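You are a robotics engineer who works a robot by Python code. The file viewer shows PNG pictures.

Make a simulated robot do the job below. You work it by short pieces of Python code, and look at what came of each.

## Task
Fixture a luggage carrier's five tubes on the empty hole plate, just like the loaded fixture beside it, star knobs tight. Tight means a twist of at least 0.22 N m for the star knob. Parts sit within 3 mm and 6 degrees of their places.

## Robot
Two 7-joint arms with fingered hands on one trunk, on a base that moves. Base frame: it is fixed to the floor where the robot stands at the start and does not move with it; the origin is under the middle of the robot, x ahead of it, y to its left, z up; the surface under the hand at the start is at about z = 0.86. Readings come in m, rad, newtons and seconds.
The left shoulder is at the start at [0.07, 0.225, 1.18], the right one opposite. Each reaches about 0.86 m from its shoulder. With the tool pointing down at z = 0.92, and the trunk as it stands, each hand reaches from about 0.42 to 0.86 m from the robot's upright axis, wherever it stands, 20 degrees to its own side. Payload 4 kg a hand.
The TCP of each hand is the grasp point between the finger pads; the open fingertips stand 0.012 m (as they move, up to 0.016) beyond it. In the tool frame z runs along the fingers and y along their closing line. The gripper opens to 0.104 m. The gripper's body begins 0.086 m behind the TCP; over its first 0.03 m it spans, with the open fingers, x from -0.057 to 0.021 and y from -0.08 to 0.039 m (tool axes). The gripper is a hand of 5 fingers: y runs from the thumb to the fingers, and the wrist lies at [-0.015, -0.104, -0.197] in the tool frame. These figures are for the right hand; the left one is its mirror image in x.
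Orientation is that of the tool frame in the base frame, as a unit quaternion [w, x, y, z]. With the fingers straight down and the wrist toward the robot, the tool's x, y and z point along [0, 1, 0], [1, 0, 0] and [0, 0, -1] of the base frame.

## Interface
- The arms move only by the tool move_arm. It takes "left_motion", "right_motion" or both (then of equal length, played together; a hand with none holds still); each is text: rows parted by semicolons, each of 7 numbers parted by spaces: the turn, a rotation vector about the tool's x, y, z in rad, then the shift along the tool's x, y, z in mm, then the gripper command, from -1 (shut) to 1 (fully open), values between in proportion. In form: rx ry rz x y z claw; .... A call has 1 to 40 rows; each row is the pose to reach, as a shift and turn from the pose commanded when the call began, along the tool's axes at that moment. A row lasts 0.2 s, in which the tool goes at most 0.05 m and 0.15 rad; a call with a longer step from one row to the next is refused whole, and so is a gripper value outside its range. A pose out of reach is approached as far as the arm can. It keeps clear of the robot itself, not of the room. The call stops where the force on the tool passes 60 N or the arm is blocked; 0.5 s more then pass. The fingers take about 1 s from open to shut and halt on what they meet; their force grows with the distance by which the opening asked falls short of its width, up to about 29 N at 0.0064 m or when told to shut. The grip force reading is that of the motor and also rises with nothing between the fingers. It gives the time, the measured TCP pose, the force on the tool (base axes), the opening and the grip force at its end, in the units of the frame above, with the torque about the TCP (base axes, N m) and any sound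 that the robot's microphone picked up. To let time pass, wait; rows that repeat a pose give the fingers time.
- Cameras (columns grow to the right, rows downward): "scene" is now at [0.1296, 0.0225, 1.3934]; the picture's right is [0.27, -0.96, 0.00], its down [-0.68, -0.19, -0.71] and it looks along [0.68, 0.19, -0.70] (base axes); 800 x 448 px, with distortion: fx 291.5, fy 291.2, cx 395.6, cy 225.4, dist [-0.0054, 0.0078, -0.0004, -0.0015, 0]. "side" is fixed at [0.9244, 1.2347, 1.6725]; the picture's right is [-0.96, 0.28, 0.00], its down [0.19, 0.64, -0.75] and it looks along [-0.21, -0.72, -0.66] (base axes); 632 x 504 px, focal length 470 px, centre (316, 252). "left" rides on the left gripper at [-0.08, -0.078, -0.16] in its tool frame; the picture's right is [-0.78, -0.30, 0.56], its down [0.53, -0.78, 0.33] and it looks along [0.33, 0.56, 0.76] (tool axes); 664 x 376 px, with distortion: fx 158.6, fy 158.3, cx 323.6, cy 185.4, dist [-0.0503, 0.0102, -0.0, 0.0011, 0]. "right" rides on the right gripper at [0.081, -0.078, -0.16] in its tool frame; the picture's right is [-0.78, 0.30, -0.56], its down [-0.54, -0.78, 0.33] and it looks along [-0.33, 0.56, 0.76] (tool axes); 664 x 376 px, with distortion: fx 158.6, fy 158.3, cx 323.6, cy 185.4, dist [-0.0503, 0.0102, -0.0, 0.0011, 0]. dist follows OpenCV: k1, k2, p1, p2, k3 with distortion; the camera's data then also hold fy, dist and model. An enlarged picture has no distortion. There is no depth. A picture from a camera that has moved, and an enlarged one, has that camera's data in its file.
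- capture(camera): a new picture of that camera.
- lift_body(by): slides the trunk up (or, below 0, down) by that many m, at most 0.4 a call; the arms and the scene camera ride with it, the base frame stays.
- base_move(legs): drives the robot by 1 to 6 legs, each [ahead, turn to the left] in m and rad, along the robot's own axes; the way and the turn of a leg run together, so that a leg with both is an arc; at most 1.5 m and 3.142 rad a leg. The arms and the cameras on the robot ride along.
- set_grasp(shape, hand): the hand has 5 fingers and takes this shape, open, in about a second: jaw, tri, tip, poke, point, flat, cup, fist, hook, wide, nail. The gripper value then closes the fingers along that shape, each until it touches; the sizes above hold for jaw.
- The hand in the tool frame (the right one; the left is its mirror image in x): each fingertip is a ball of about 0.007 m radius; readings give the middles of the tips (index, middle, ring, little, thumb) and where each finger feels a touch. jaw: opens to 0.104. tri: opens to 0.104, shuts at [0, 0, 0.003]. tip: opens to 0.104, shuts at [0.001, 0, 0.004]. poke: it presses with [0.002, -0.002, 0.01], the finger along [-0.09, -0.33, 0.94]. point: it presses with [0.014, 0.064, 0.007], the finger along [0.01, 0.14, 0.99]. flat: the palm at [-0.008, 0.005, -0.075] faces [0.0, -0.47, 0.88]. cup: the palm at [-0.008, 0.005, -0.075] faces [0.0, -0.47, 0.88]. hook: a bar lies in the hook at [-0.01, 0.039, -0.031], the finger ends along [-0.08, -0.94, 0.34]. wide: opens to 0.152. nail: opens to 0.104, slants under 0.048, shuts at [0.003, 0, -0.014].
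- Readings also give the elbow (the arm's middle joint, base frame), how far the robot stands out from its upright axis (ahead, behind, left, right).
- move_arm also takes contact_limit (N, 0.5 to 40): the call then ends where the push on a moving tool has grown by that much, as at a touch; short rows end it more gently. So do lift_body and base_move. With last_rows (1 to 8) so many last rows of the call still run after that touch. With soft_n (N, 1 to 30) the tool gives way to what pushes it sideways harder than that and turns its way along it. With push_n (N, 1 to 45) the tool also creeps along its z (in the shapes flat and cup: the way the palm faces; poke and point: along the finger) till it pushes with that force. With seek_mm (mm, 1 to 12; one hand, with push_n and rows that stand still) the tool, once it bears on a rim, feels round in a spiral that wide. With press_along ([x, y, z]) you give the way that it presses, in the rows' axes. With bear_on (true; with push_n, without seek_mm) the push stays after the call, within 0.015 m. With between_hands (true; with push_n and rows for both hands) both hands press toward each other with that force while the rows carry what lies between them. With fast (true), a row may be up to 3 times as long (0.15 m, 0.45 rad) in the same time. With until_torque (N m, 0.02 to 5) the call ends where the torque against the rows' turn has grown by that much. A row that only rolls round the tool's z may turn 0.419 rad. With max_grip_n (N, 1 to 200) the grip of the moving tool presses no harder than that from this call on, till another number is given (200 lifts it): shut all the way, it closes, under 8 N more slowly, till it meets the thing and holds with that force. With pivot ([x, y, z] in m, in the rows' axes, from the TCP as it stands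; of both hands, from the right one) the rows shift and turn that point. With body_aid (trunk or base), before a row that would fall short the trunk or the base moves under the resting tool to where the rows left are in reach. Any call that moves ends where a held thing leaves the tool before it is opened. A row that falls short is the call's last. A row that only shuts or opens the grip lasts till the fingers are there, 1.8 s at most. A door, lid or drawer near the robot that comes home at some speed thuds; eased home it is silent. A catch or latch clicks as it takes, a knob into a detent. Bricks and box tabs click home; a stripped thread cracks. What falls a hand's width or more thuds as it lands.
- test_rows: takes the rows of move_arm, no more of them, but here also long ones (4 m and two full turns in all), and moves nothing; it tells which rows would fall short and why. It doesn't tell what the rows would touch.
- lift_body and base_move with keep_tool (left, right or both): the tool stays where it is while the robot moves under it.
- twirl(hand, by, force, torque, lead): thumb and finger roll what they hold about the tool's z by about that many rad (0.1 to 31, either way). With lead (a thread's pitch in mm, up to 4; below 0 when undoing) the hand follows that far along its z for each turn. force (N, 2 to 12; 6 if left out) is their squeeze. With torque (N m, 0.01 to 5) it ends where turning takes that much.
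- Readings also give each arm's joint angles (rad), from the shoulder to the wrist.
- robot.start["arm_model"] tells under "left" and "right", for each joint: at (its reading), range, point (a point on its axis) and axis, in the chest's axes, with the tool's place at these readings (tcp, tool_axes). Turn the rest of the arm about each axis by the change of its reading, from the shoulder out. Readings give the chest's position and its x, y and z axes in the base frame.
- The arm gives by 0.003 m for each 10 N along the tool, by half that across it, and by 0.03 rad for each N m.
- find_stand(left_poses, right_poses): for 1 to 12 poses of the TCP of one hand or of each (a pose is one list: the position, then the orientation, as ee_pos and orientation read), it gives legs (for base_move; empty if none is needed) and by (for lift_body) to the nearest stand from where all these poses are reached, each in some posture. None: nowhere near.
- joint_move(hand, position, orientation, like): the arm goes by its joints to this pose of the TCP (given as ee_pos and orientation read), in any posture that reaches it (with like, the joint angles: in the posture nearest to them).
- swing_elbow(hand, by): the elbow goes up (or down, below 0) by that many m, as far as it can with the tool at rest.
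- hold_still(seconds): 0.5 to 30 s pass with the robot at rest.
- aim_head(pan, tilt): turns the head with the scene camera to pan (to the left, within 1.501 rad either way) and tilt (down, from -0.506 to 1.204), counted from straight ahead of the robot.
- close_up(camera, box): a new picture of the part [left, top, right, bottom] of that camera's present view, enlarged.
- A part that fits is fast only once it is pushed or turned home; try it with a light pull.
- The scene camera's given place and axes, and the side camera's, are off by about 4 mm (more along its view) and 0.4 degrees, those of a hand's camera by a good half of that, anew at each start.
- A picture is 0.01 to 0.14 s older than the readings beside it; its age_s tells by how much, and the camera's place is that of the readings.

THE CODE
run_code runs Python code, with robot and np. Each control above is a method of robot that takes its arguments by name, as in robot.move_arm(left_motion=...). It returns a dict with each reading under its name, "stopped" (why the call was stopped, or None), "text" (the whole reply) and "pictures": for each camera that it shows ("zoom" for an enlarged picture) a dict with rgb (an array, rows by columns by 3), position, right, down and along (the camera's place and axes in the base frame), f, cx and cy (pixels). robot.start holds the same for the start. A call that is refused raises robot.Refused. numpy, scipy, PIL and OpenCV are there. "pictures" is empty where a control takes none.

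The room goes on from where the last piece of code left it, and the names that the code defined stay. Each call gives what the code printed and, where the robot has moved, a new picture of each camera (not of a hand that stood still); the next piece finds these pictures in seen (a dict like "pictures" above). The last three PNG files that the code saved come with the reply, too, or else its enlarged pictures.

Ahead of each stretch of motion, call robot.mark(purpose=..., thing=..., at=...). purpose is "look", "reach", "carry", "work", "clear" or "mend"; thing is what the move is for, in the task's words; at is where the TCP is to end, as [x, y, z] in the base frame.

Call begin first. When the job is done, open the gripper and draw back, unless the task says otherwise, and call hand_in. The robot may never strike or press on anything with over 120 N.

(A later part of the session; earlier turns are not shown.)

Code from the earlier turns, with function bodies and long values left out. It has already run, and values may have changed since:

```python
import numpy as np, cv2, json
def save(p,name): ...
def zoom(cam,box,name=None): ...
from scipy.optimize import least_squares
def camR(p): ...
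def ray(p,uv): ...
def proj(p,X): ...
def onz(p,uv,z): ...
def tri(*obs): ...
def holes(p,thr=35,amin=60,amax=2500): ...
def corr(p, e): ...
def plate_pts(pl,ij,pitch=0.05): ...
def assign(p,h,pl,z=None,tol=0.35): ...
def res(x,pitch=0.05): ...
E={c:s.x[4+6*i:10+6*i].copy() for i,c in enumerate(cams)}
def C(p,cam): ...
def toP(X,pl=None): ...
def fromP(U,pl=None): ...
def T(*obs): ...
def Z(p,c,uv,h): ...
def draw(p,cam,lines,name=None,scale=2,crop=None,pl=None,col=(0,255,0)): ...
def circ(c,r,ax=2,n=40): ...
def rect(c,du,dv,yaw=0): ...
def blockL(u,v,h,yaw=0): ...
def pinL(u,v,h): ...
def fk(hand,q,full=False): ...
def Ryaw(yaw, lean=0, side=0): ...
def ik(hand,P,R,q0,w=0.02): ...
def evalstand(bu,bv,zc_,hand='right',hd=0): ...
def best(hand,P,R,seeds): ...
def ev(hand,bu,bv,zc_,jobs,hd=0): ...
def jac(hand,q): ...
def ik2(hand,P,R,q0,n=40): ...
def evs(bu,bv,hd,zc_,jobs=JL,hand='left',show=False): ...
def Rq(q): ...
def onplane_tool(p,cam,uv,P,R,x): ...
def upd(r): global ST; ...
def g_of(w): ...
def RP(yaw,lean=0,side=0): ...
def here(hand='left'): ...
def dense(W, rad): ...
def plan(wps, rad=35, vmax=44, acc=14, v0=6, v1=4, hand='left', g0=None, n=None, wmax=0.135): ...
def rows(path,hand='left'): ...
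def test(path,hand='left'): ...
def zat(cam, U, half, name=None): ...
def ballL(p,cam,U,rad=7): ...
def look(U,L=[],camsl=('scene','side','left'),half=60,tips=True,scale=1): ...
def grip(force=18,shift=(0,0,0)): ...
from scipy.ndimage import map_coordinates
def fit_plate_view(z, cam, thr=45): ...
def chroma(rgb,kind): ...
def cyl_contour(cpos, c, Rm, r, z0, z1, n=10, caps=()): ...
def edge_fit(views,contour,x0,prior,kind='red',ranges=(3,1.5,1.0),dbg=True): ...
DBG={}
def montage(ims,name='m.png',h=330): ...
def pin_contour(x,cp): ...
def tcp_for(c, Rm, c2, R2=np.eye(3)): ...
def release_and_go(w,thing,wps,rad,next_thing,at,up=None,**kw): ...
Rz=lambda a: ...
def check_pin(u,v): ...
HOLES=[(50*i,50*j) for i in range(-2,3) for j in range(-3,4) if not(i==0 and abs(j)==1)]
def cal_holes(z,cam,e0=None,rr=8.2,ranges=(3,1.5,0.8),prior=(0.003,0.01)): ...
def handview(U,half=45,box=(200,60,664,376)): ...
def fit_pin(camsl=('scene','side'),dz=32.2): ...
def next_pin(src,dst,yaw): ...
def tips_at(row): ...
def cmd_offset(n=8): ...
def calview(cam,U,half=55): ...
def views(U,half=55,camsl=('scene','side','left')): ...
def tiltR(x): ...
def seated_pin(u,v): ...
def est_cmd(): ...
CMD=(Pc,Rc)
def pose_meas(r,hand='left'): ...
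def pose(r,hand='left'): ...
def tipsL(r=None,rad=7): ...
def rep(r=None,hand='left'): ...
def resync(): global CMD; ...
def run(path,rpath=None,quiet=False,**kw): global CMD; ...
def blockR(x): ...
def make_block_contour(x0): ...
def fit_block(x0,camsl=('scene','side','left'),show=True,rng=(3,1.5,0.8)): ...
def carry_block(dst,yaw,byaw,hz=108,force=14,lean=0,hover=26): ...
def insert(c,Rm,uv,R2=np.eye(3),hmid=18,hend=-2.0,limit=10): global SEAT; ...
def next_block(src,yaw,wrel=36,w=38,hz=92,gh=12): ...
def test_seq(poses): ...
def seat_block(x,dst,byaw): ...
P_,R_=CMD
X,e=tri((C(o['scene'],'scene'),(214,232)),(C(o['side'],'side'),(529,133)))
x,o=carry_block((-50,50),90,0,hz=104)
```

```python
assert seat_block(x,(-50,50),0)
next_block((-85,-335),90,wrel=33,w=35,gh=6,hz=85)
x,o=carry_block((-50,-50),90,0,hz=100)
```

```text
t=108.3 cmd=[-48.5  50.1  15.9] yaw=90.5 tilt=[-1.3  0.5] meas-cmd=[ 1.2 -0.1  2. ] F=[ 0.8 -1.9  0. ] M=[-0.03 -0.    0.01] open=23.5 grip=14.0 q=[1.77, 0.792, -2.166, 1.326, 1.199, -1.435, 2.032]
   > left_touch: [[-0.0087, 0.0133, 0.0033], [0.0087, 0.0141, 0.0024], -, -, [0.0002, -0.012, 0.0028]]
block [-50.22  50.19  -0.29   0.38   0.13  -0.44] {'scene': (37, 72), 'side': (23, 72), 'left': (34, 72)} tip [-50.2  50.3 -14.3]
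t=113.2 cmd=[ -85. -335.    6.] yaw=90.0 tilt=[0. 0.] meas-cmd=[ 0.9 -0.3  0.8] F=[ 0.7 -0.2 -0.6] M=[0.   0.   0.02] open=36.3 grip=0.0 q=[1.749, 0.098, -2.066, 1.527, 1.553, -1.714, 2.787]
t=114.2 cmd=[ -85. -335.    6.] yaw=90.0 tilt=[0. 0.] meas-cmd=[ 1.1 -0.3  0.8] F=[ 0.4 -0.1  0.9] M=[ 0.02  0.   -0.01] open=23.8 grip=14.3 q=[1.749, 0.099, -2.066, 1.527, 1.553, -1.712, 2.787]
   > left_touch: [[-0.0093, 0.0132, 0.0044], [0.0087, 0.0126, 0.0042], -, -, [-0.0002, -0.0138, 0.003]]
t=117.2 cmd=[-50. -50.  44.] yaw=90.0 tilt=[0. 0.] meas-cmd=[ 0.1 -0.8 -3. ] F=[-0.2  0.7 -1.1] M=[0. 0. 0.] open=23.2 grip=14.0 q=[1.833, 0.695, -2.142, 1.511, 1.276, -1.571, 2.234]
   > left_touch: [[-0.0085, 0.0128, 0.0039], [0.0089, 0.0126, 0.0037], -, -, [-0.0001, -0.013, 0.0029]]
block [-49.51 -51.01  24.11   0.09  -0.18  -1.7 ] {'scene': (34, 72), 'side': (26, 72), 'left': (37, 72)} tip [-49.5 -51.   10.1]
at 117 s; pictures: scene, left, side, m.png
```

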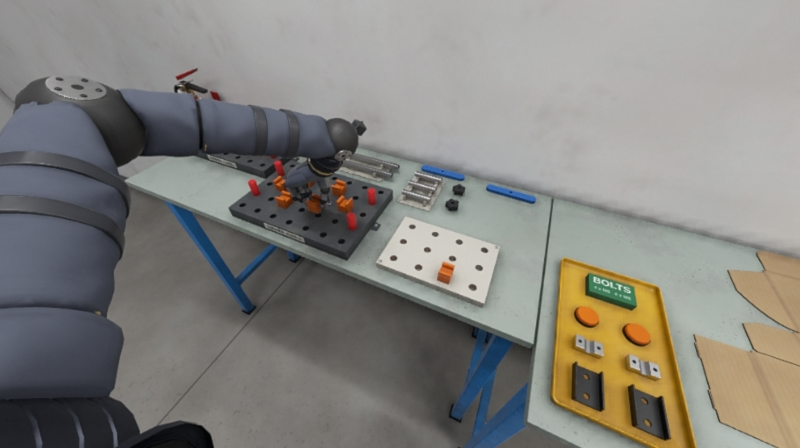

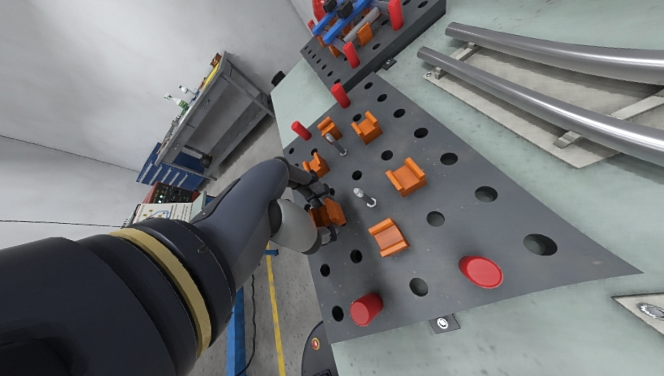

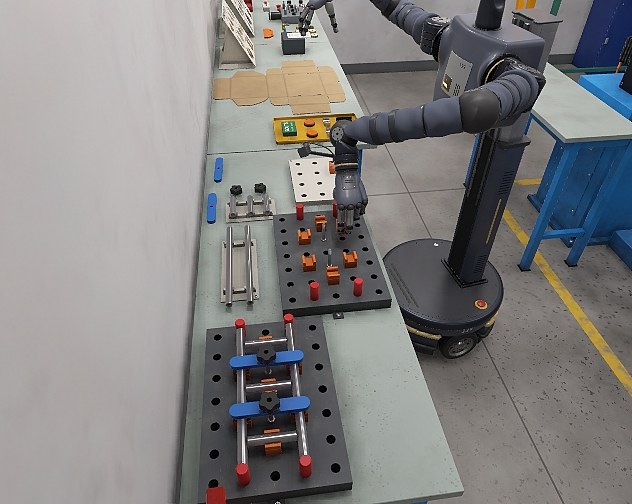

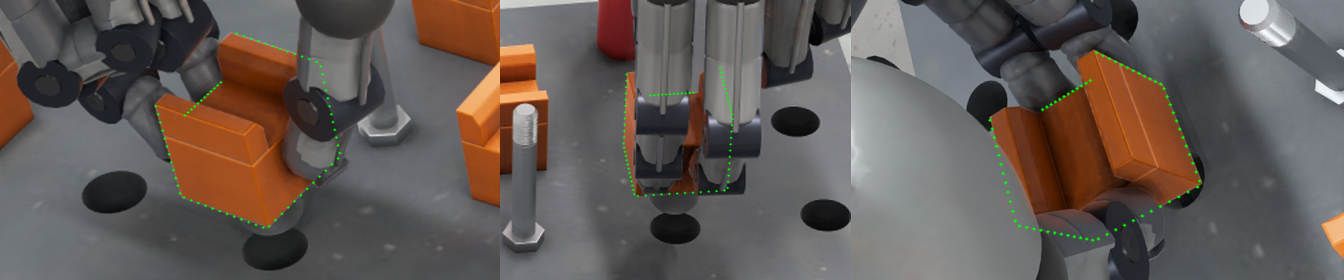

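```python
assert seat_block(x,(-50,-50),0)
next_block((-84,-395),90,wrel=33,w=35,gh=7.5,hz=85)
x,o=carry_block((0,-1),0,-90,hz=112,hover=28)
```

```text
t=119.0 cmd=[-50.5 -49.   18.3] yaw=91.7 tilt=[0.1 0.2] meas-cmd=[-0.4 -1.7  0.1] F=[ 0.7  0.6 -0.5] M=[ 0.01 -0.02  0.02] open=23.1 grip=14.5 q=[1.782, 0.682, -2.142, 1.48, 1.269, -1.555, 2.262]
   > left_touch: [[-0.0086, 0.0123, 0.0049], [0.0084, 0.0132, 0.0039], -, -, [-0.0013, -0.0127, 0.0023]]
block [-50.5  -50.1    0.    -0.44  -0.25   0.52] {'scene': (45, 72), 'side': (25, 72), 'left': (38, 72)} tip [-50.4 -50.2 -14. ]
t=123.5 cmd=[ -84.  -395.     7.5] yaw=90.0 tilt=[0. 0.] meas-cmd=[-1.2 -0.3  0.7] F=[-0.1  0.3  0.3] M=[ 0.   -0.02 -0.04] open=35.9 grip=0.0 q=[1.658, -0.035, -1.955, 1.395, 1.524, -1.824, 2.812]
t=124.7 cmd=[ -84.  -395.     7.5] yaw=90.0 tilt=[0. 0.] meas-cmd=[-1.  -0.2  0.6] F=[ 0.2 -0.2  0.6] M=[ 0.01  0.   -0.01] open=24.9 grip=13.6 q=[1.658, -0.033, -1.957, 1.395, 1.524, -1.822, 2.812]
   > left_touch: [[-0.0083, 0.0127, 0.0043], [0.0079, 0.0131, 0.0025], -, -, [-0.0002, -0.0128, 0.0017]]
t=129.8 cmd=[-0.  -1.  47.5] yaw=0.0 tilt=[0. 0.] meas-cmd=[ 1.5 -0.7  0.6] F=[-0.9  0.4 -0.1] M=[ 0.03  0.04 -0.03] open=23.7 grip=14.2 q=[1.761, 1.025, -2.007, 1.388, 1.557, -0.689, 0.264]
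   > left_touch: [[-0.0081, 0.013, 0.003], [0.0095, 0.0115, 0.003], -, -, [0.0, -0.0125, 0.0019]]
block [  0.47  -0.71  28.66  -0.07   0.85 -89.43] {'scene': (36, 72), 'side': (31, 72), 'left': (40, 72)} tip [ 0.3 -0.7 14.7]
at 130 s; pictures: scene, left, side, m.png
```

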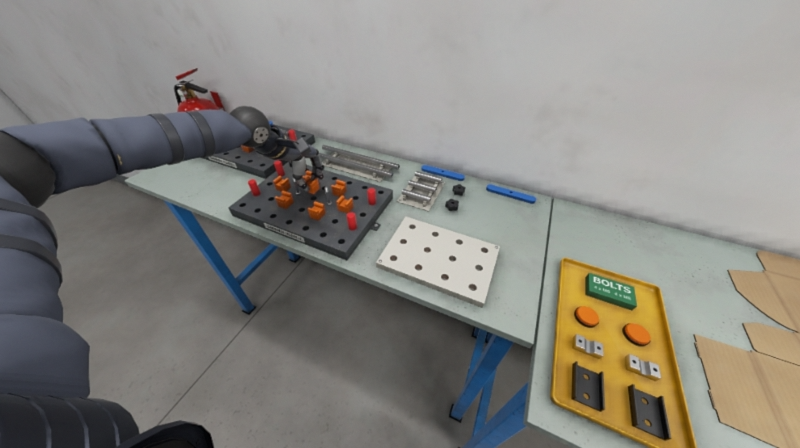

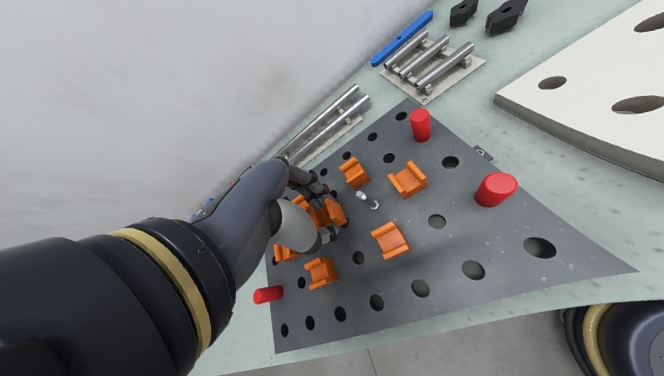

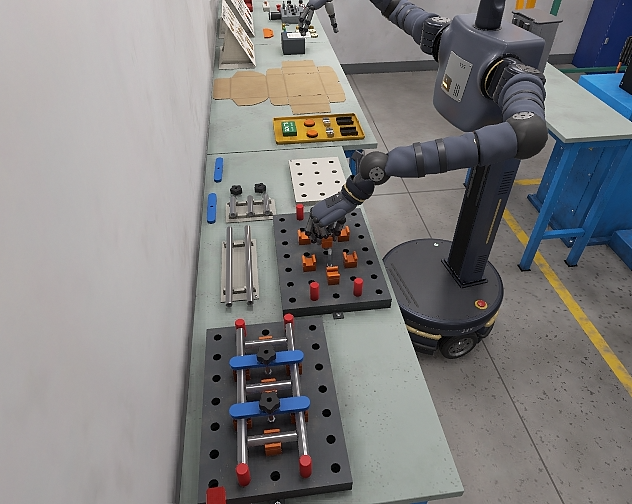

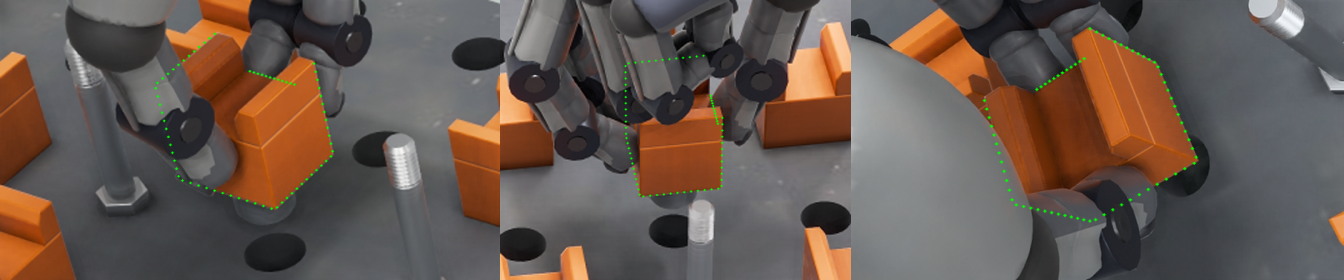

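```python
assert seat_block(x,(0,0),-90)
J3=[('long',243,0,-4,0),('longup',243,0,80,0),('lplace',-50,0,31,0),('short',233,-240,-2,0),('short',137,-240,-2,0),('s90',0,100,38,90),('s-90',0,-100,38,-90),('s-90',0,0,38,-90),('s90',0,0,38,90),
('strapL',296,-266,-19,0),('strapR',281,-476,-19,0),('strapRup',281,-476,60,0),('st-90',0,50,46,-90),('st90',0,50,46,90),('st-90',0,-50,46,-90),('knob',224,-338,-15,0),('knob',0,50,60,0),('knob',0,-50,60,0)]
print([j[0] for j in J3])
for a,th in ((0.10,-0.15),(0.13,-0.15),(0.16,-0.15),(0.10,-0.3),(0.13,-0.3),(0.16,0),(0.19,0),(0.16,0.1)):
    d=np.radians(8.85)+th/2;bu=-580+a*1000*np.cos(d);bv=-488+a*1000*np.sin(d);hd=8.85+np.degrees(th)
    print(a,th,round(bu),round(bv),round(hd),evs(bu,bv,hd,1.18,J3).round(2))
```

```text
t=131.6 cmd=[-0.7 -0.3 17.2] yaw=-0.6 tilt=[-0.8  0.1] meas-cmd=[ 0.9 -1.1  2. ] F=[ 2.1 -0.6  1.3] M=[-0.04  0.   -0.02] open=23.8 grip=13.5 q=[1.724, 1.021, -2.046, 1.379, 1.559, -0.602, 0.258]
   > left_touch: [[-0.0073, 0.0127, 0.0029], [0.0081, 0.0125, 0.0029], -, -, [0.0001, -0.0132, 0.0018]]
block [ -0.58   0.27  -0.1    0.39  -0.37 -89.92] {'scene': (32, 72), 'side': (27, 72), 'left': (43, 72)} tip [ -0.5   0.4 -14.1]
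['long', 'longup', 'lplace', 'short', 'short', 's90', 's-90', 's-90', 's90', 'strapL', 'strapR', 'strapRup', 'st-90', 'st90', 'st-90', 'knob', 'knob', 'knob']
0.1 -0.15 -480 -480 0 [0.6  0.69 0.51 0.97 0.82 0.34 0.55 0.38 0.2  0.68 0.27 0.34 0.26 0.25 0.46 0.85 0.78 0.51]
0.13 -0.15 -450 -478 0 [0.87 0.93 0.42 0.93 0.7  0.34 0.61 0.43 0.17 0.85 0.42 0.45 0.31 0.23 0.51 0.85 0.69 0.41]
0.16 -0.15 -421 -475 0 [1.07 0.97 0.35 0.9  0.58 0.34 0.67 0.49 0.15 0.94 0.5  0.53 0.36 0.22 0.57 0.8  0.6  0.32]
0.1 -0.3 -480 -488 -8 [0.81 0.87 0.48 0.98 0.69 0.43 0.65 0.45 0.22 0.96 0.64 0.67 0.3  0.31 0.54 0.88 0.67 0.46]
0.13 -0.3 -450 -487 -8 [1.01 1.   0.42 0.95 0.58 0.48 0.64 0.51 0.23 1.01 0.72 0.75 0.37 0.34 0.6  0.84 0.59 0.38]
0.16 0 -422 -463 9 [0.91 0.95 0.38 0.89 0.72 0.29 0.59 0.43 0.17 0.65 0.18 0.22 0.33 0.21 0.5  0.71 0.64 0.38]
0.19 0 -392 -459 9 [1.1  0.94 0.29 0.87 0.6  0.27 0.63 0.47 0.14 0.73 0.27 0.3  0.37 0.19 0.54 0.76 0.54 0.29]
0.16 0.1 -423 -456 15 [ 0.75  0.82  0.42  0.71  0.81  0.29  0.56  0.41  0.21  0.43 -0.63 -0.48  0.32  0.24  0.48  0.53  0.68  0.44]
at 132 s; pictures: scene, left, side, m.png
```

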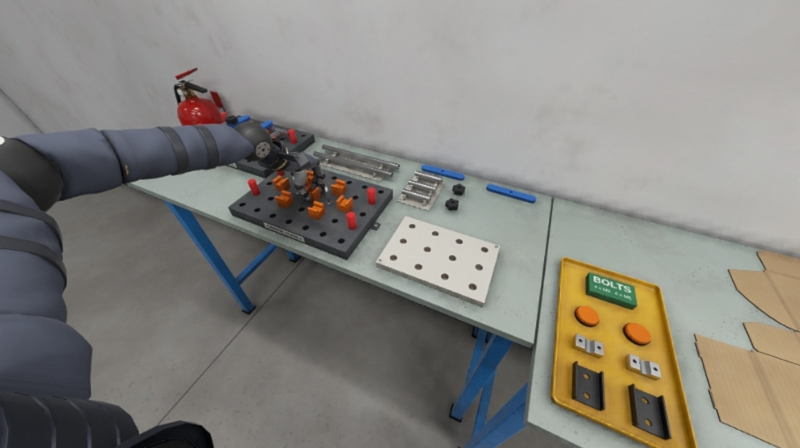

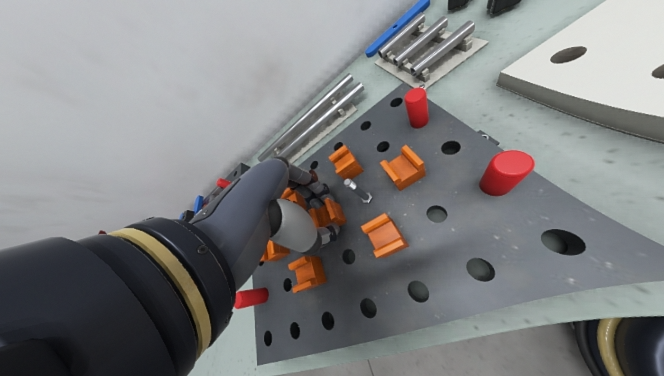

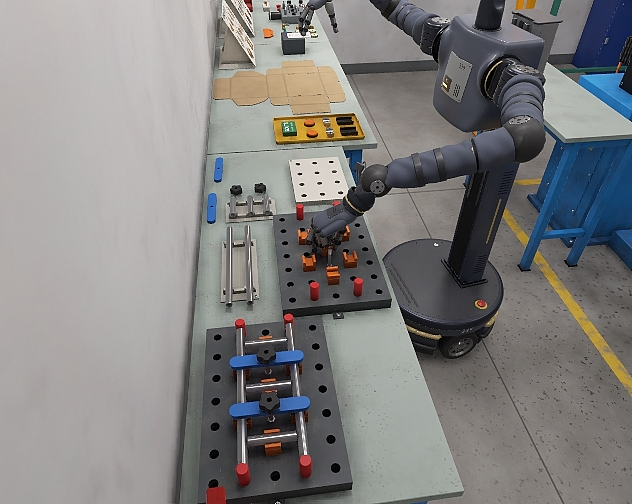

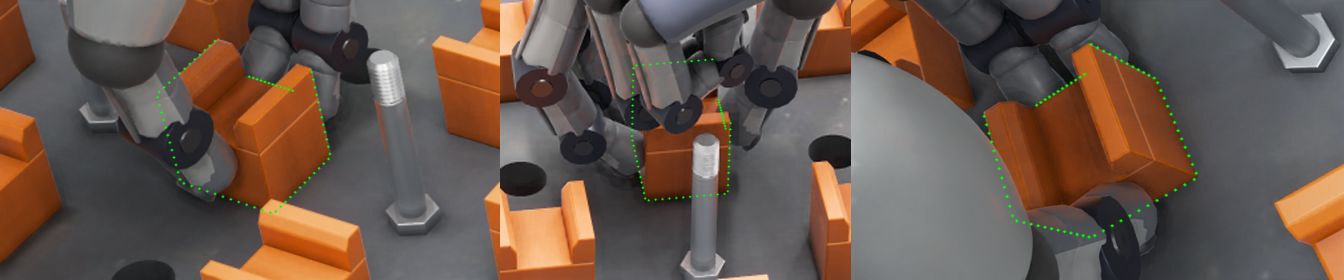

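```python
U=here()[0]
robot.mark(purpose='clear',thing='V-block',at=fromP([U[0],U[1],105])[0].tolist())
run([(CMD[0],CMD[1],g_of(33))],quiet=True)
run(plan([((U[0],U[1],105),RP(0),None)],acc=11))
robot.mark(purpose='reach',thing='long tube',at=fromP([243,0,-4])[0].tolist())
r=upd(robot.base_move(legs=[[0.10,-0.25]]));resync();rep()
print(r['robot x, y, heading'],r['chest position'])
p=robot.capture(camera='scene')['pictures']['scene']
uv=proj(C(p,'scene'),fromP([[-125,-175,0],[125,-175,0],[125,175,0],[-125,175,0]]));print(uv)
SCBOX=[int(uv[:,0].min()),int(uv[:,1].min())-8,int(uv[:,0].max()),int(uv[:,1].max())]
zq=zoom('scene',SCBOX);e,inf=cal_holes(zq,'scene',rr=8,ranges=(4,2,0.8),prior=(0.003,0.003));print(inf,(e-E['scene'])*1000)
draw(zq,'scene',[circ([*h,0],8) for h in HOLES],'z1.png',scale=1);
```

```text
t=134.4 cmd=[ -0.7  -0.3 105. ] yaw=0.0 tilt=[ 0. -0.] meas-cmd=[-1.   0.8 -0.3] F=[ 0.1 -0.1 -0.3] M=[ 0.04 -0.02  0.04] open=33.0 grip=0.1 q=[1.888, 1.04, -2.004, 1.405, 1.613, -0.81, 0.229]
t=136.3 cmd=[ 198.7 -153.7  105.2] yaw=-14.2 tilt=[ 0.1 -0.3] meas-cmd=[-0.5  0.4  0.1] F=[-0.3 -0.   1.1] M=[ 0.03 -0.02  0.01] open=33.0 grip=0.0 q=[1.885, 1.04, -1.998, 1.398, 1.623, -0.813, 0.22]
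[0.097, -0.0102, -0.249] [0.0979, -0.0112, 1.1777]
[[258.2151 307.2262]
 [309.8692 217.5457]
 [183.224  199.9976]
 [ 96.6118 278.2383]]
(22, 0.17005734799675684, np.float64(-0.1)) [ 0.6969 -0.3069  0.8869 -0.2965 -0.8687  0.3827]
at 136 s; pictures: scene, right, left, side, z1.png
```

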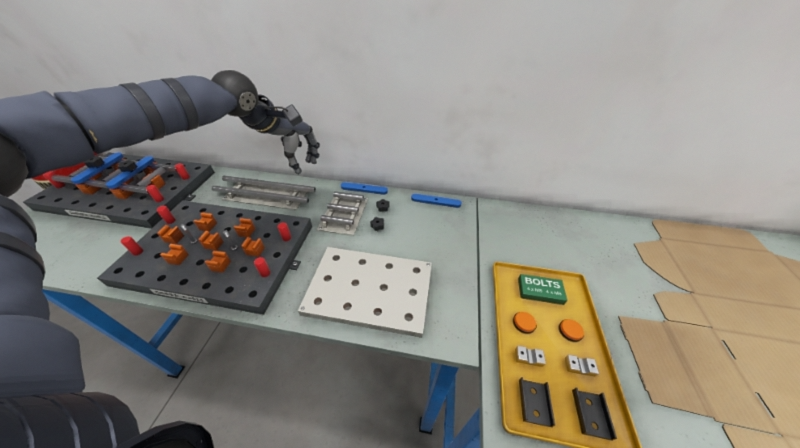

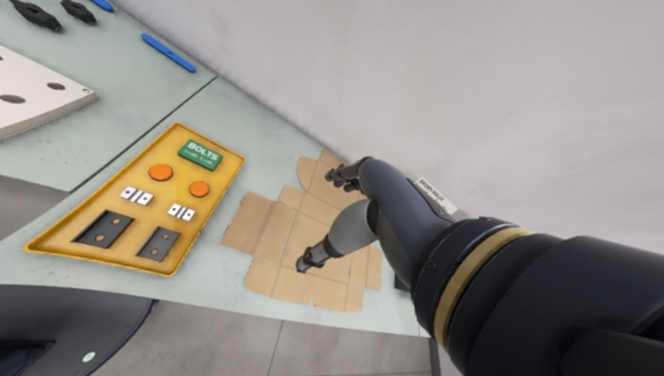

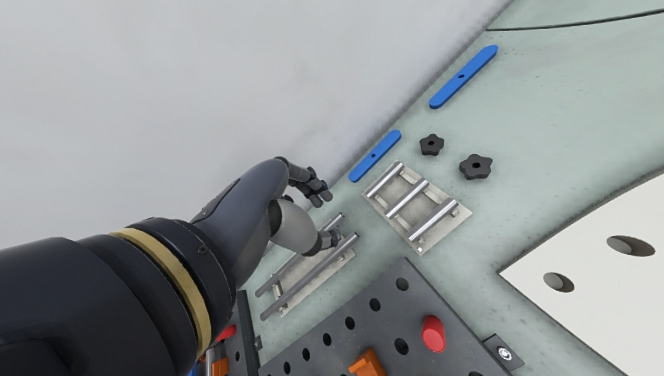

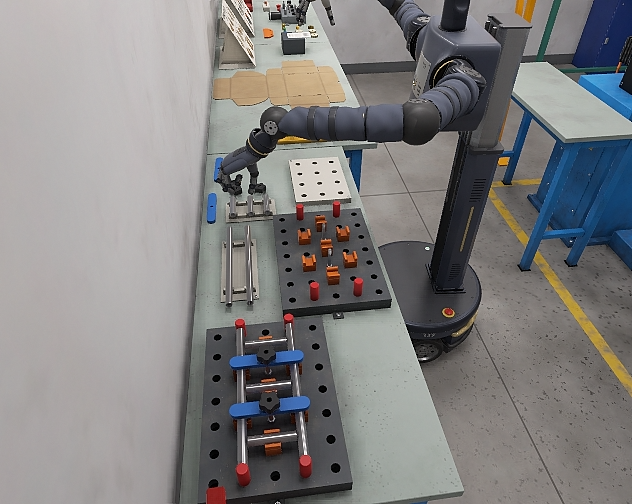

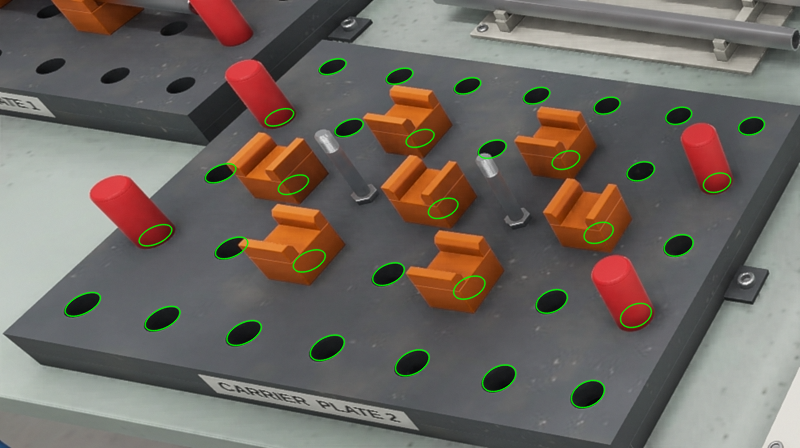

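```python
for dst,by in (((50,50),0),((50,-50),0),((-50,50),0),((-50,-50),0),((0,100),90),((0,0),90),((0,-100),90)):
    fit_block([*dst,0,0,0,by],camsl=('scene','side'),show=False)
for u in (-50,50):
    for v in (-150,150):
        o=views((u,v,20),camsl=('scene','side'));x,info=edge_fit(o,pin_contour,np.array([u,v,0,0,0,10.]),np.array([3,3,2,5,5,0.1]));print('pin',x.round(2),info)
def tubeL(c,ang,Ln,r=8,pitch=0):
    a=np.array([np.cos(np.radians(ang)),np.sin(np.radians(ang)),np.radians(pitch)]);b=np.array([-a[1],a[0],0]);t=np.linspace(0,2*np.pi,40)[:,None]
    return [np.array(c)+s_*a*Ln/2+r*(np.cos(t)*b+np.sin(t)*np.array([0,0,1])) for s_ in (-1,1)]
L=tubeL((195,0,-7),90,279)+tubeL((243,0,-7),90,279)
for u in (137,185,233):L+=tubeL((u,-239.5,-7),90,82)
o1=calview('scene',np.array([210,-190,-7.]),110);o2=calview('left',np.array([200,-200,-7.]),150);o3=calview('side',np.array([215,135,-7.]),55)
print(o2['inf'])
draw(o1,None,L,'z1.png',scale=2);draw(o2,None,L,'z2.png',scale=2);draw(o3,None,L,'z3.png',scale=1);
```

```text
block [49.95 49.74 -0.07  0.56 -0.42  0.05] {'scene': (47, 72), 'side': (65, 72)} tip [ 50.1  49.9 -14.1]
block [ 49.71 -50.14  -0.1    1.26  -0.39   1.  ] {'scene': (53, 72), 'side': (69, 72)} tip [ 49.8 -49.8 -14.1]
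block [-50.36  50.25  -0.04   0.07  -0.12   0.25] {'scene': (66, 72), 'side': (71, 72)} tip [-50.3  50.3 -14. ]
block [-50.51 -50.01  -0.05   0.7   -0.19   1.04] {'scene': (66, 72), 'side': (69, 72)} tip [-50.5 -49.8 -14. ]
block [-0.49 99.52 -0.05 -1.07  0.02 90.14] {'scene': (63, 72), 'side': (59, 72)} tip [ -0.5  99.3 -14. ]
block [-0.45  0.39 -0.1   0.92 -0.45 89.66] {'scene': (59, 72), 'side': (52, 72)} tip [ -0.3   0.6 -14.1]
block [  0.22 -99.58  -0.1    0.79  -0.33  91.1 ] {'scene': (56, 72), 'side': (56, 72)} tip [  0.3 -99.4 -14.1]
pin [ -50.42 -150.48   -0.76    0.14   -0.05    9.96] {'scene': (57, 76), 'side': (46, 76)}
pin [-49.62 150.56   0.23   2.    -0.72  10.01] {'scene': (38, 76), 'side': (65, 76)}
pin [  49.65 -150.53   -0.     -0.68    0.73    9.96] {'scene': (61, 76), 'side': (48, 76)}
pin [ 49.85 150.61   0.22   1.74  -0.45  10.09] {'scene': (50, 76), 'side': (55, 76)}
(7, 0.15677472815989613, np.float64(-0.27))
at 136 s; pictures: z1.png, z2.png, z3.png
```

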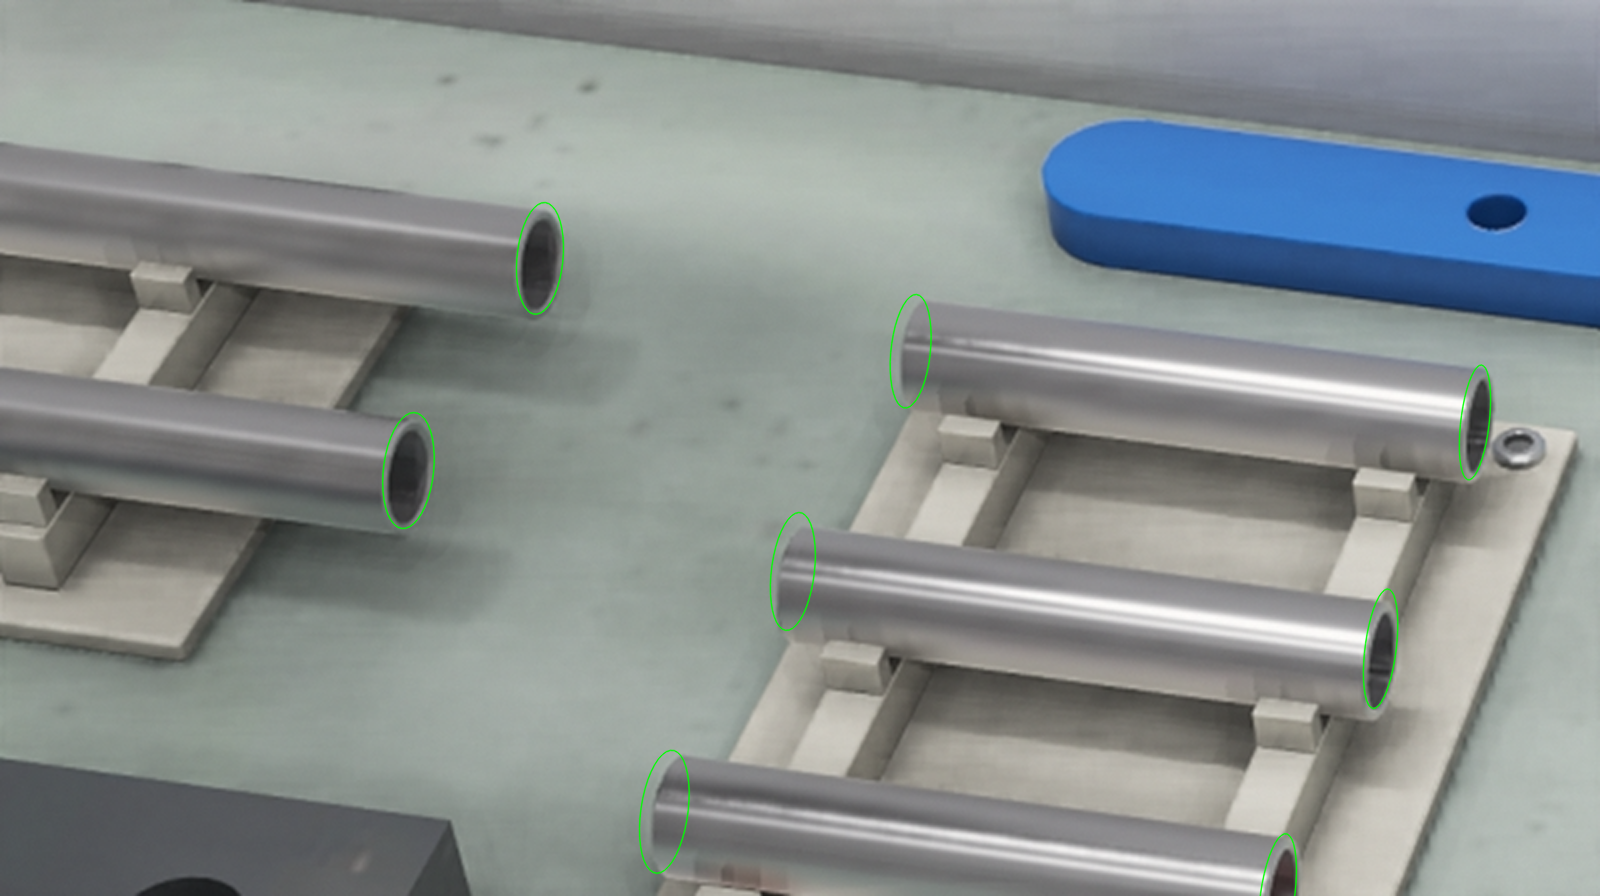

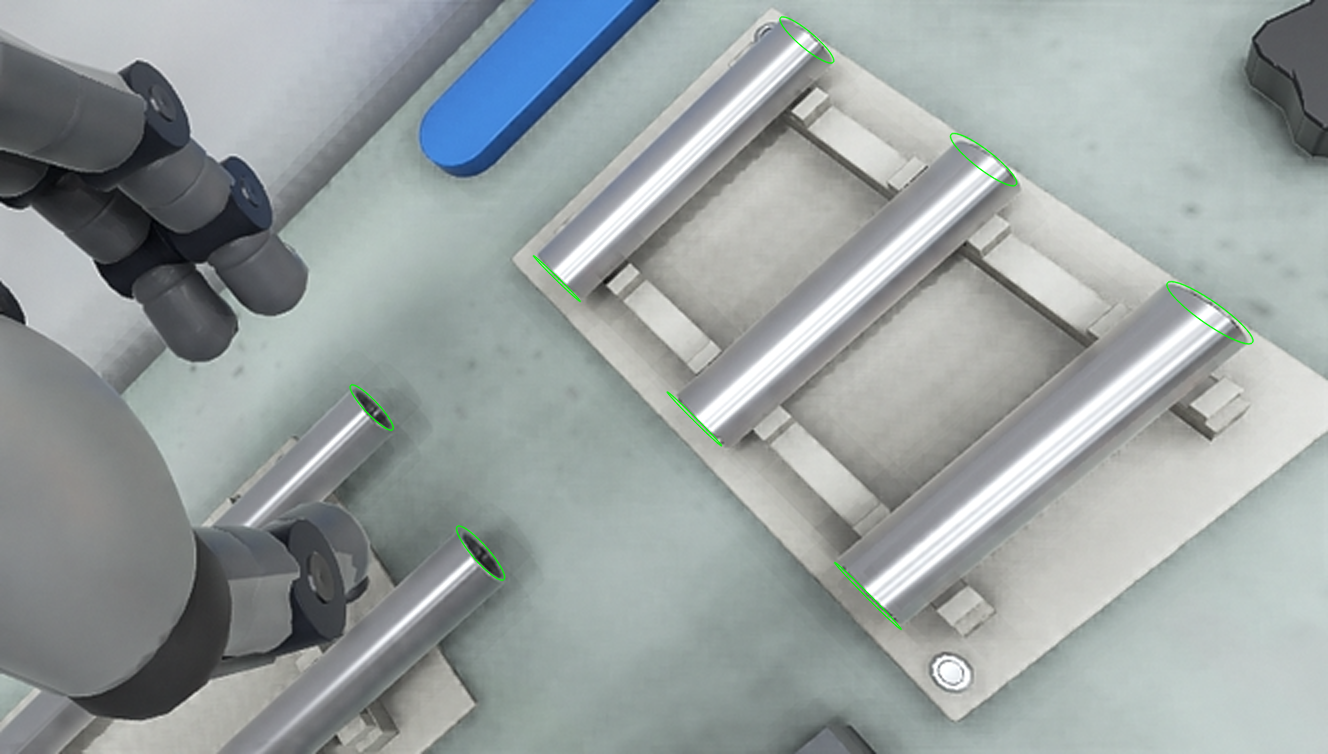

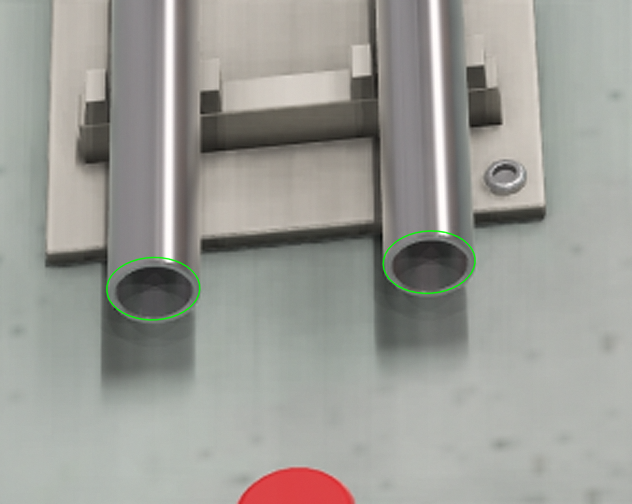

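```python
def tubeR(x):
    a=np.array([np.cos(np.radians(x[3])),np.sin(np.radians(x[3])),np.tan(np.radians(x[4]))]);a/=np.linalg.norm(a)
    b=np.cross([0,0,1],a);b/=np.linalg.norm(b);return np.c_[b,np.cross(a,b),a]
def make_tube_contour(x0,nl=24):
    def contour(x,cp):
        Rm=tubeR(x);a=Rm[:,2];Ln=x[5]
        pts,nr=cyl_contour(cp,x[:3],Rm,8,-Ln/2+3,Ln/2-3,n=nl);pts=list(pts);nr=list(nr)
        d=cp-x[:3];d-=a*(d@a);d/=np.linalg.norm(d);e=np.cross(a,d)
        for sg in (-1,1):
            c=x[:3]+sg*a*Ln/2;vis=(cp-(x0[:3]+sg*tubeR(x0)[:,2]*x0[5]/2))@(sg*tubeR(x0)[:,2])>0
            for t in np.linspace(-1.0,1.0,10):
                nn=(-1 if vis else 1)*(np.cos(t)*d)+np.sin(t)*e;p_=c+8*nn;tg=np.cross(a,nn);N=np.cross(tg,cp-p_);N/=np.linalg.norm(N);N*=np.sign(N@(sg*a))
                pts.append(p_);nr.append(N)
        return np.array(pts),np.array(nr)
    return contour
def edge_fit_any(vs,contour,x0,prior,ranges=(2.5,1.2,0.7),thr=0.10):
    x=np.array(x0,float);maps={c:np.log(cv2.GaussianBlur(z['rgb'].astype(np.float32),(0,0),0.7)+20) for c,z in vs.items()}
    cp={c:toP(vs[c]['position'])[0] for c in vs}
    for rg in ranges:
        M={}
        for c,Q in vs.items():
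            pts,nr=contour(x,cp[c]);X=fromP(pts);dep=(X-Q['position'])@Q['along'];uv=proj(Q,X);n2=proj(Q,fromP(pts+0.5*nr))-uv;sc=np.linalg.norm(n2,axis=1)*2;n2/=np.linalg.norm(n2,axis=1,keepdims=True)
            tt=np.linspace(-1,1,41)[None,:]*(rg*sc[:,None]+1.0);S_=uv[:,None,:]+tt[...,None]*n2[:,None,:]
            sm=lambda o:np.stack([map_coordinates(maps[c][...,k],[S_[...,1]+o*n2[:,1:2],S_[...,0]+o*n2[:,0:1]],order=1,mode='nearest') for k in range(3)],-1)
            g=np.linalg.norm(sm(1)-sm(-1),axis=-1)/1.7;k=g.argmax(1);off=tt[np.arange(len(k)),k];H,W=maps[c].shape[:2]
            ok=(dep>0.02)&(g.max(1)>thr*0.5)&(k>0)&(k<40)&(uv[:,0]>5)&(uv[:,0]<W-5)&(uv[:,1]>5)&(uv[:,1]<H-5)
            M[c]=(uv+off[:,None]*n2,n2,ok,sc)
        def f(x):
            o=[]
            for c,(m,n2,ok,sc) in M.items():
                pts,_=contour(x,cp[c]);o.append((((proj(vs[c],fromP(pts))-m)*n2).sum(1)/sc)[ok]/0.2)
            return np.concatenate(o+[(x-x0)/prior])
        s=least_squares(f,x,loss='cauchy');x=s.x
    k=0;info={}
    for c,(m,n2,ok,sc) in M.items():
        e=np.abs(s.fun[k:k+ok.sum()])*0.2;k+=ok.sum();info[c]=(int((e<0.35).sum()),int(ok.sum()))
        im=vs[c]['rgb'].copy();pts,_=contour(x,cp[c])
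        for p_ in proj(vs[c],fromP(pts)):
            if np.abs(p_).max()<5000:cv2.circle(im,tuple(np.round(p_*16).astype(int).tolist()),22,(0,255,0),-1,cv2.LINE_AA,4)
        DBG[c]=im
    return x,info
def grid(ims,name='m.png',w=520,cols=3):
    t=[]
    for i in ims:
        i=cv2.resize(i,(w,int(i.shape[0]*w/i.shape[1])),interpolation=cv2.INTER_AREA);t.append(i)
    R_=[]
    for k in range(0,len(t),cols):
        row=t[k:k+cols];h=max(i.shape[0] for i in row);row=[np.pad(i,((0,h-i.shape[0]),(0,0),(0,0))) for i in row]
        while len(row)<cols:row.append(np.zeros((h,w,3),np.uint8))
        R_.append(np.hstack(row))
    save(np.vstack(R_),name)
def multi_views(spec):
    cal={};o={}
    for cam,U,half in spec:
        if cam not in cal: q=calview(cam,np.array(U,float),half);cal[cam]=q['e']
        else: q=corr(zat(cam,np.array(U,float),half),cal[cam]);q['cal']=True
        o[f'{cam}{len(o)}']=q
    return o
def long_views(u,h): return multi_views([('scene',(u,-125,h),55),('scene',(u,125,h),55),('left',(u,-110,h),60),('side',(u,-125,h),50),('side',(u,125,h),50),('left',(u,0,h),50)])
def fit_long(x0,o=None,**kw):
    x0=np.array(x0,float);o=long_views(x0[0],x0[2]) if o is None else o
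    x,info=edge_fit_any(o,make_tube_contour(x0,nl=50),x0,np.array([3,3,3,2,2,0.5]),**kw)
    a=tubeR(x)[:,2]*x[5]/2;print('tube',x.round(2),info,'ends',(x[:3]-a).round(1),(x[:3]+a).round(1));grid([DBG[c] for c in o]);return x,o
robot.mark(purpose='reach',thing='long tube',at=fromP([243,0,-4.5])[0].tolist())
run(plan([((243,0,80),RP(0),27),((243,0,-4.5),None,None)],rad=45,acc=10))
grip(22)
robot.mark(purpose='carry',thing='long tube',at=fromP([50,0,31])[0].tolist())
p=plan([((243,0,80),None,None),((50,0,80),None,None),((50,0,60),None,None)],rad=[50,18],acc=8,vmax=32)
run(p)
x,o=fit_long([50,0,57,90,0,279],ranges=(4,2,1,0.7))
```

```text
t=138.6 cmd=[243.    0.   -4.5] yaw=0.0 tilt=[0. 0.] meas-cmd=[-0.1  0.6 -0.1] F=[-0.1 -0.2  0. ] M=[ 0.02 -0.03  0.  ] open=27.4 grip=0.1 q=[1.511, 0.942, -1.862, 0.778, 1.887, -0.668, -0.148]
t=140.1 cmd=[243.    0.   -4.5] yaw=0.0 tilt=[0. 0.] meas-cmd=[-0.4  1.5 -1.7] F=[-0.8  0.9 -0.7] M=[-0.03 -0.01 -0.01] open=12.2 grip=22.0 q=[1.508, 0.942, -1.859, 0.775, 1.89, -0.668, -0.154]
   > left_touch: [[-0.0071, 0.0095, 0.0029], [0.0083, 0.0089, 0.0027], -, -, [0.0009, -0.0069, 0.0027]]
t=143.0 cmd=[50.  0. 60.] yaw=0.0 tilt=[0. 0.] meas-cmd=[-0.2  1.   0.1] F=[-0.6  0.2 -1.6] M=[-0.04  0.    0.01] open=11.5 grip=22.1 q=[1.892, 1.639, -1.967, 1.758, 1.365, -0.873, 0.286]
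   > left_touch: [[-0.0083, 0.0095, 0.0034], [0.0081, 0.0088, 0.0026], -, -, [0.0, -0.007, 0.0039]]
tube [ 51.14  -1.24  56.74  90.36   1.01 277.29] {'scene0': (33, 34), 'scene1': (32, 36), 'left2': (40, 42), 'side3': (2, 3), 'side4': (28, 34), 'left5': (18, 18)} ends [  52.  -139.9   54.3] [ 50.3 137.4  59.2]
at 143 s; pictures: scene, left, side, m.png
```

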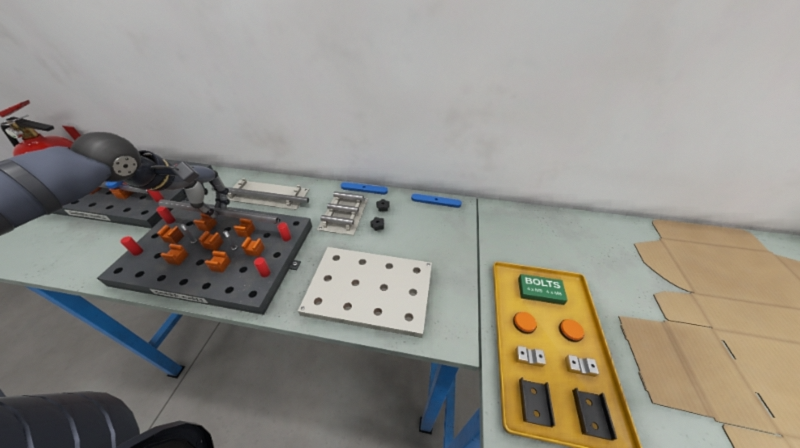

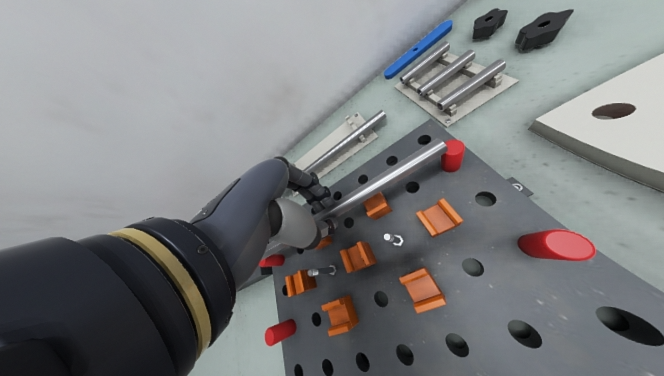

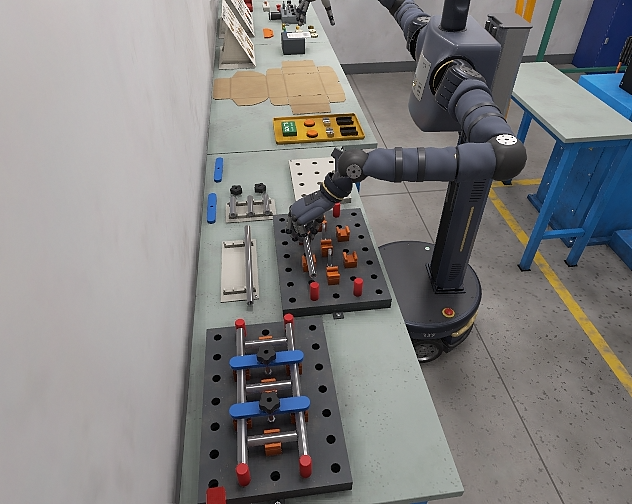

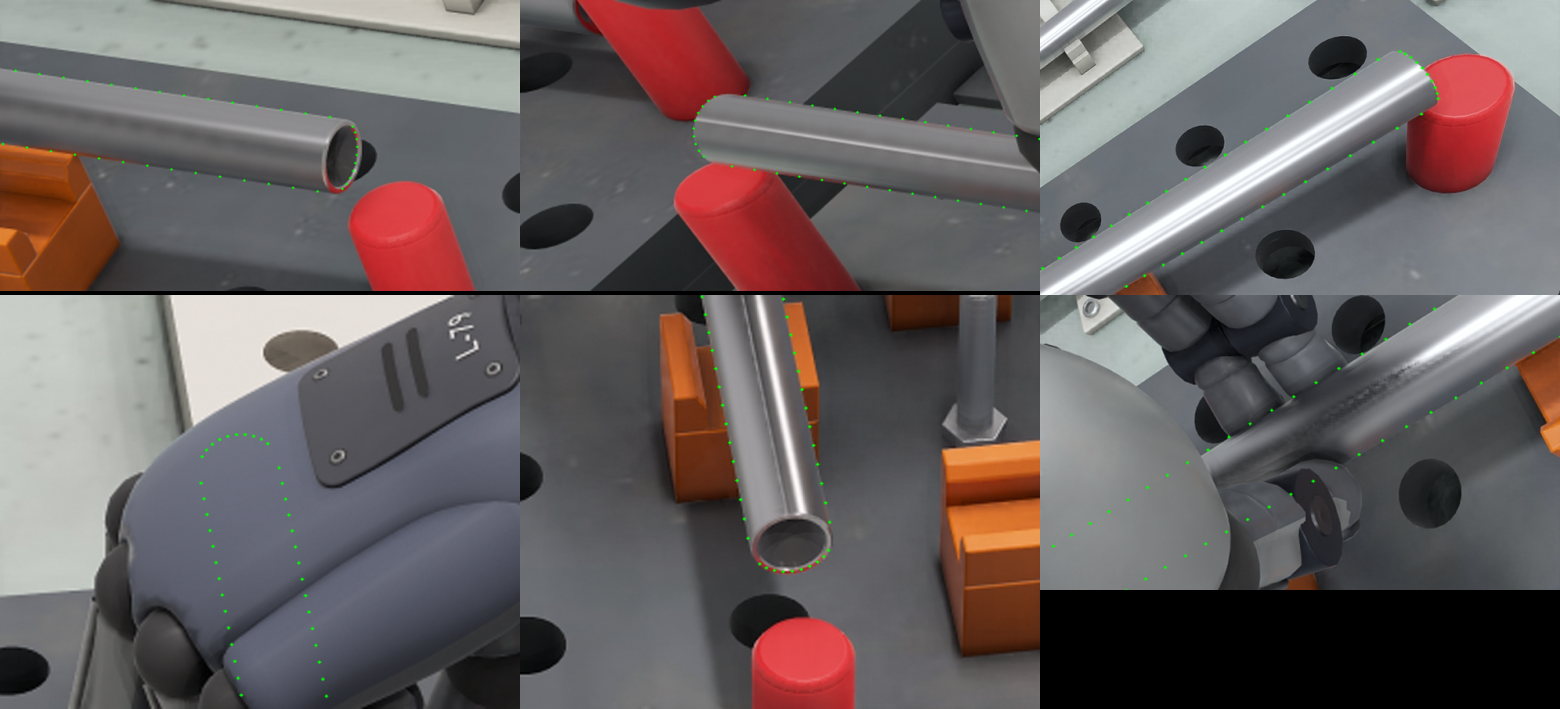

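```python
def lay_tube(x,uv,ang,hmid,hend,limit=8):
    Rm=tubeR(x);R2=tubeR([0,0,0,ang,0])
    U1,R1=tcp_for(x[:3],Rm,[*uv,hmid],R2);U2,_=tcp_for(x[:3],Rm,[*uv,hend],R2)
    pth=plan([(U1,R1,None),(U2,None,None)],rad=1,vmax=5,v0=2.5,v1=3,acc=3)
    return run(pth,contact_limit=limit)
lay_tube(x,(50,0),90,54.5,26.8)
x,o=fit_long([50,0,28,90,0,278.5],ranges=(2,1,0.7))
```

```text
t=144.9 cmd=[48.9  1.3 30. ] yaw=-0.4 tilt=[-0. -1.] meas-cmd=[ 0.  -1.2  0.6] F=[-0.4 -0.1  1.1] M=[-0.01 -0.01  0.01] open=11.8 grip=22.1 q=[1.834, 1.634, -2.007, 1.737, 1.375, -0.764, 0.274]
   > left_touch: [[-0.0076, 0.0095, 0.0024], [0.0093, 0.0077, 0.0028], -, -, [0.0, -0.0072, 0.0029]]
tube [ 49.56  -0.3   28.23  90.19  -0.19 277.49] {'scene0': (25, 29), 'scene1': (28, 30), 'left2': (39, 41), 'side3': (4, 6), 'side4': (27, 29), 'left5': (16, 21)} ends [  50.  -139.    28.7] [ 49.1 138.4  27.8]
at 145 s; pictures: scene, left, side, m.png
```

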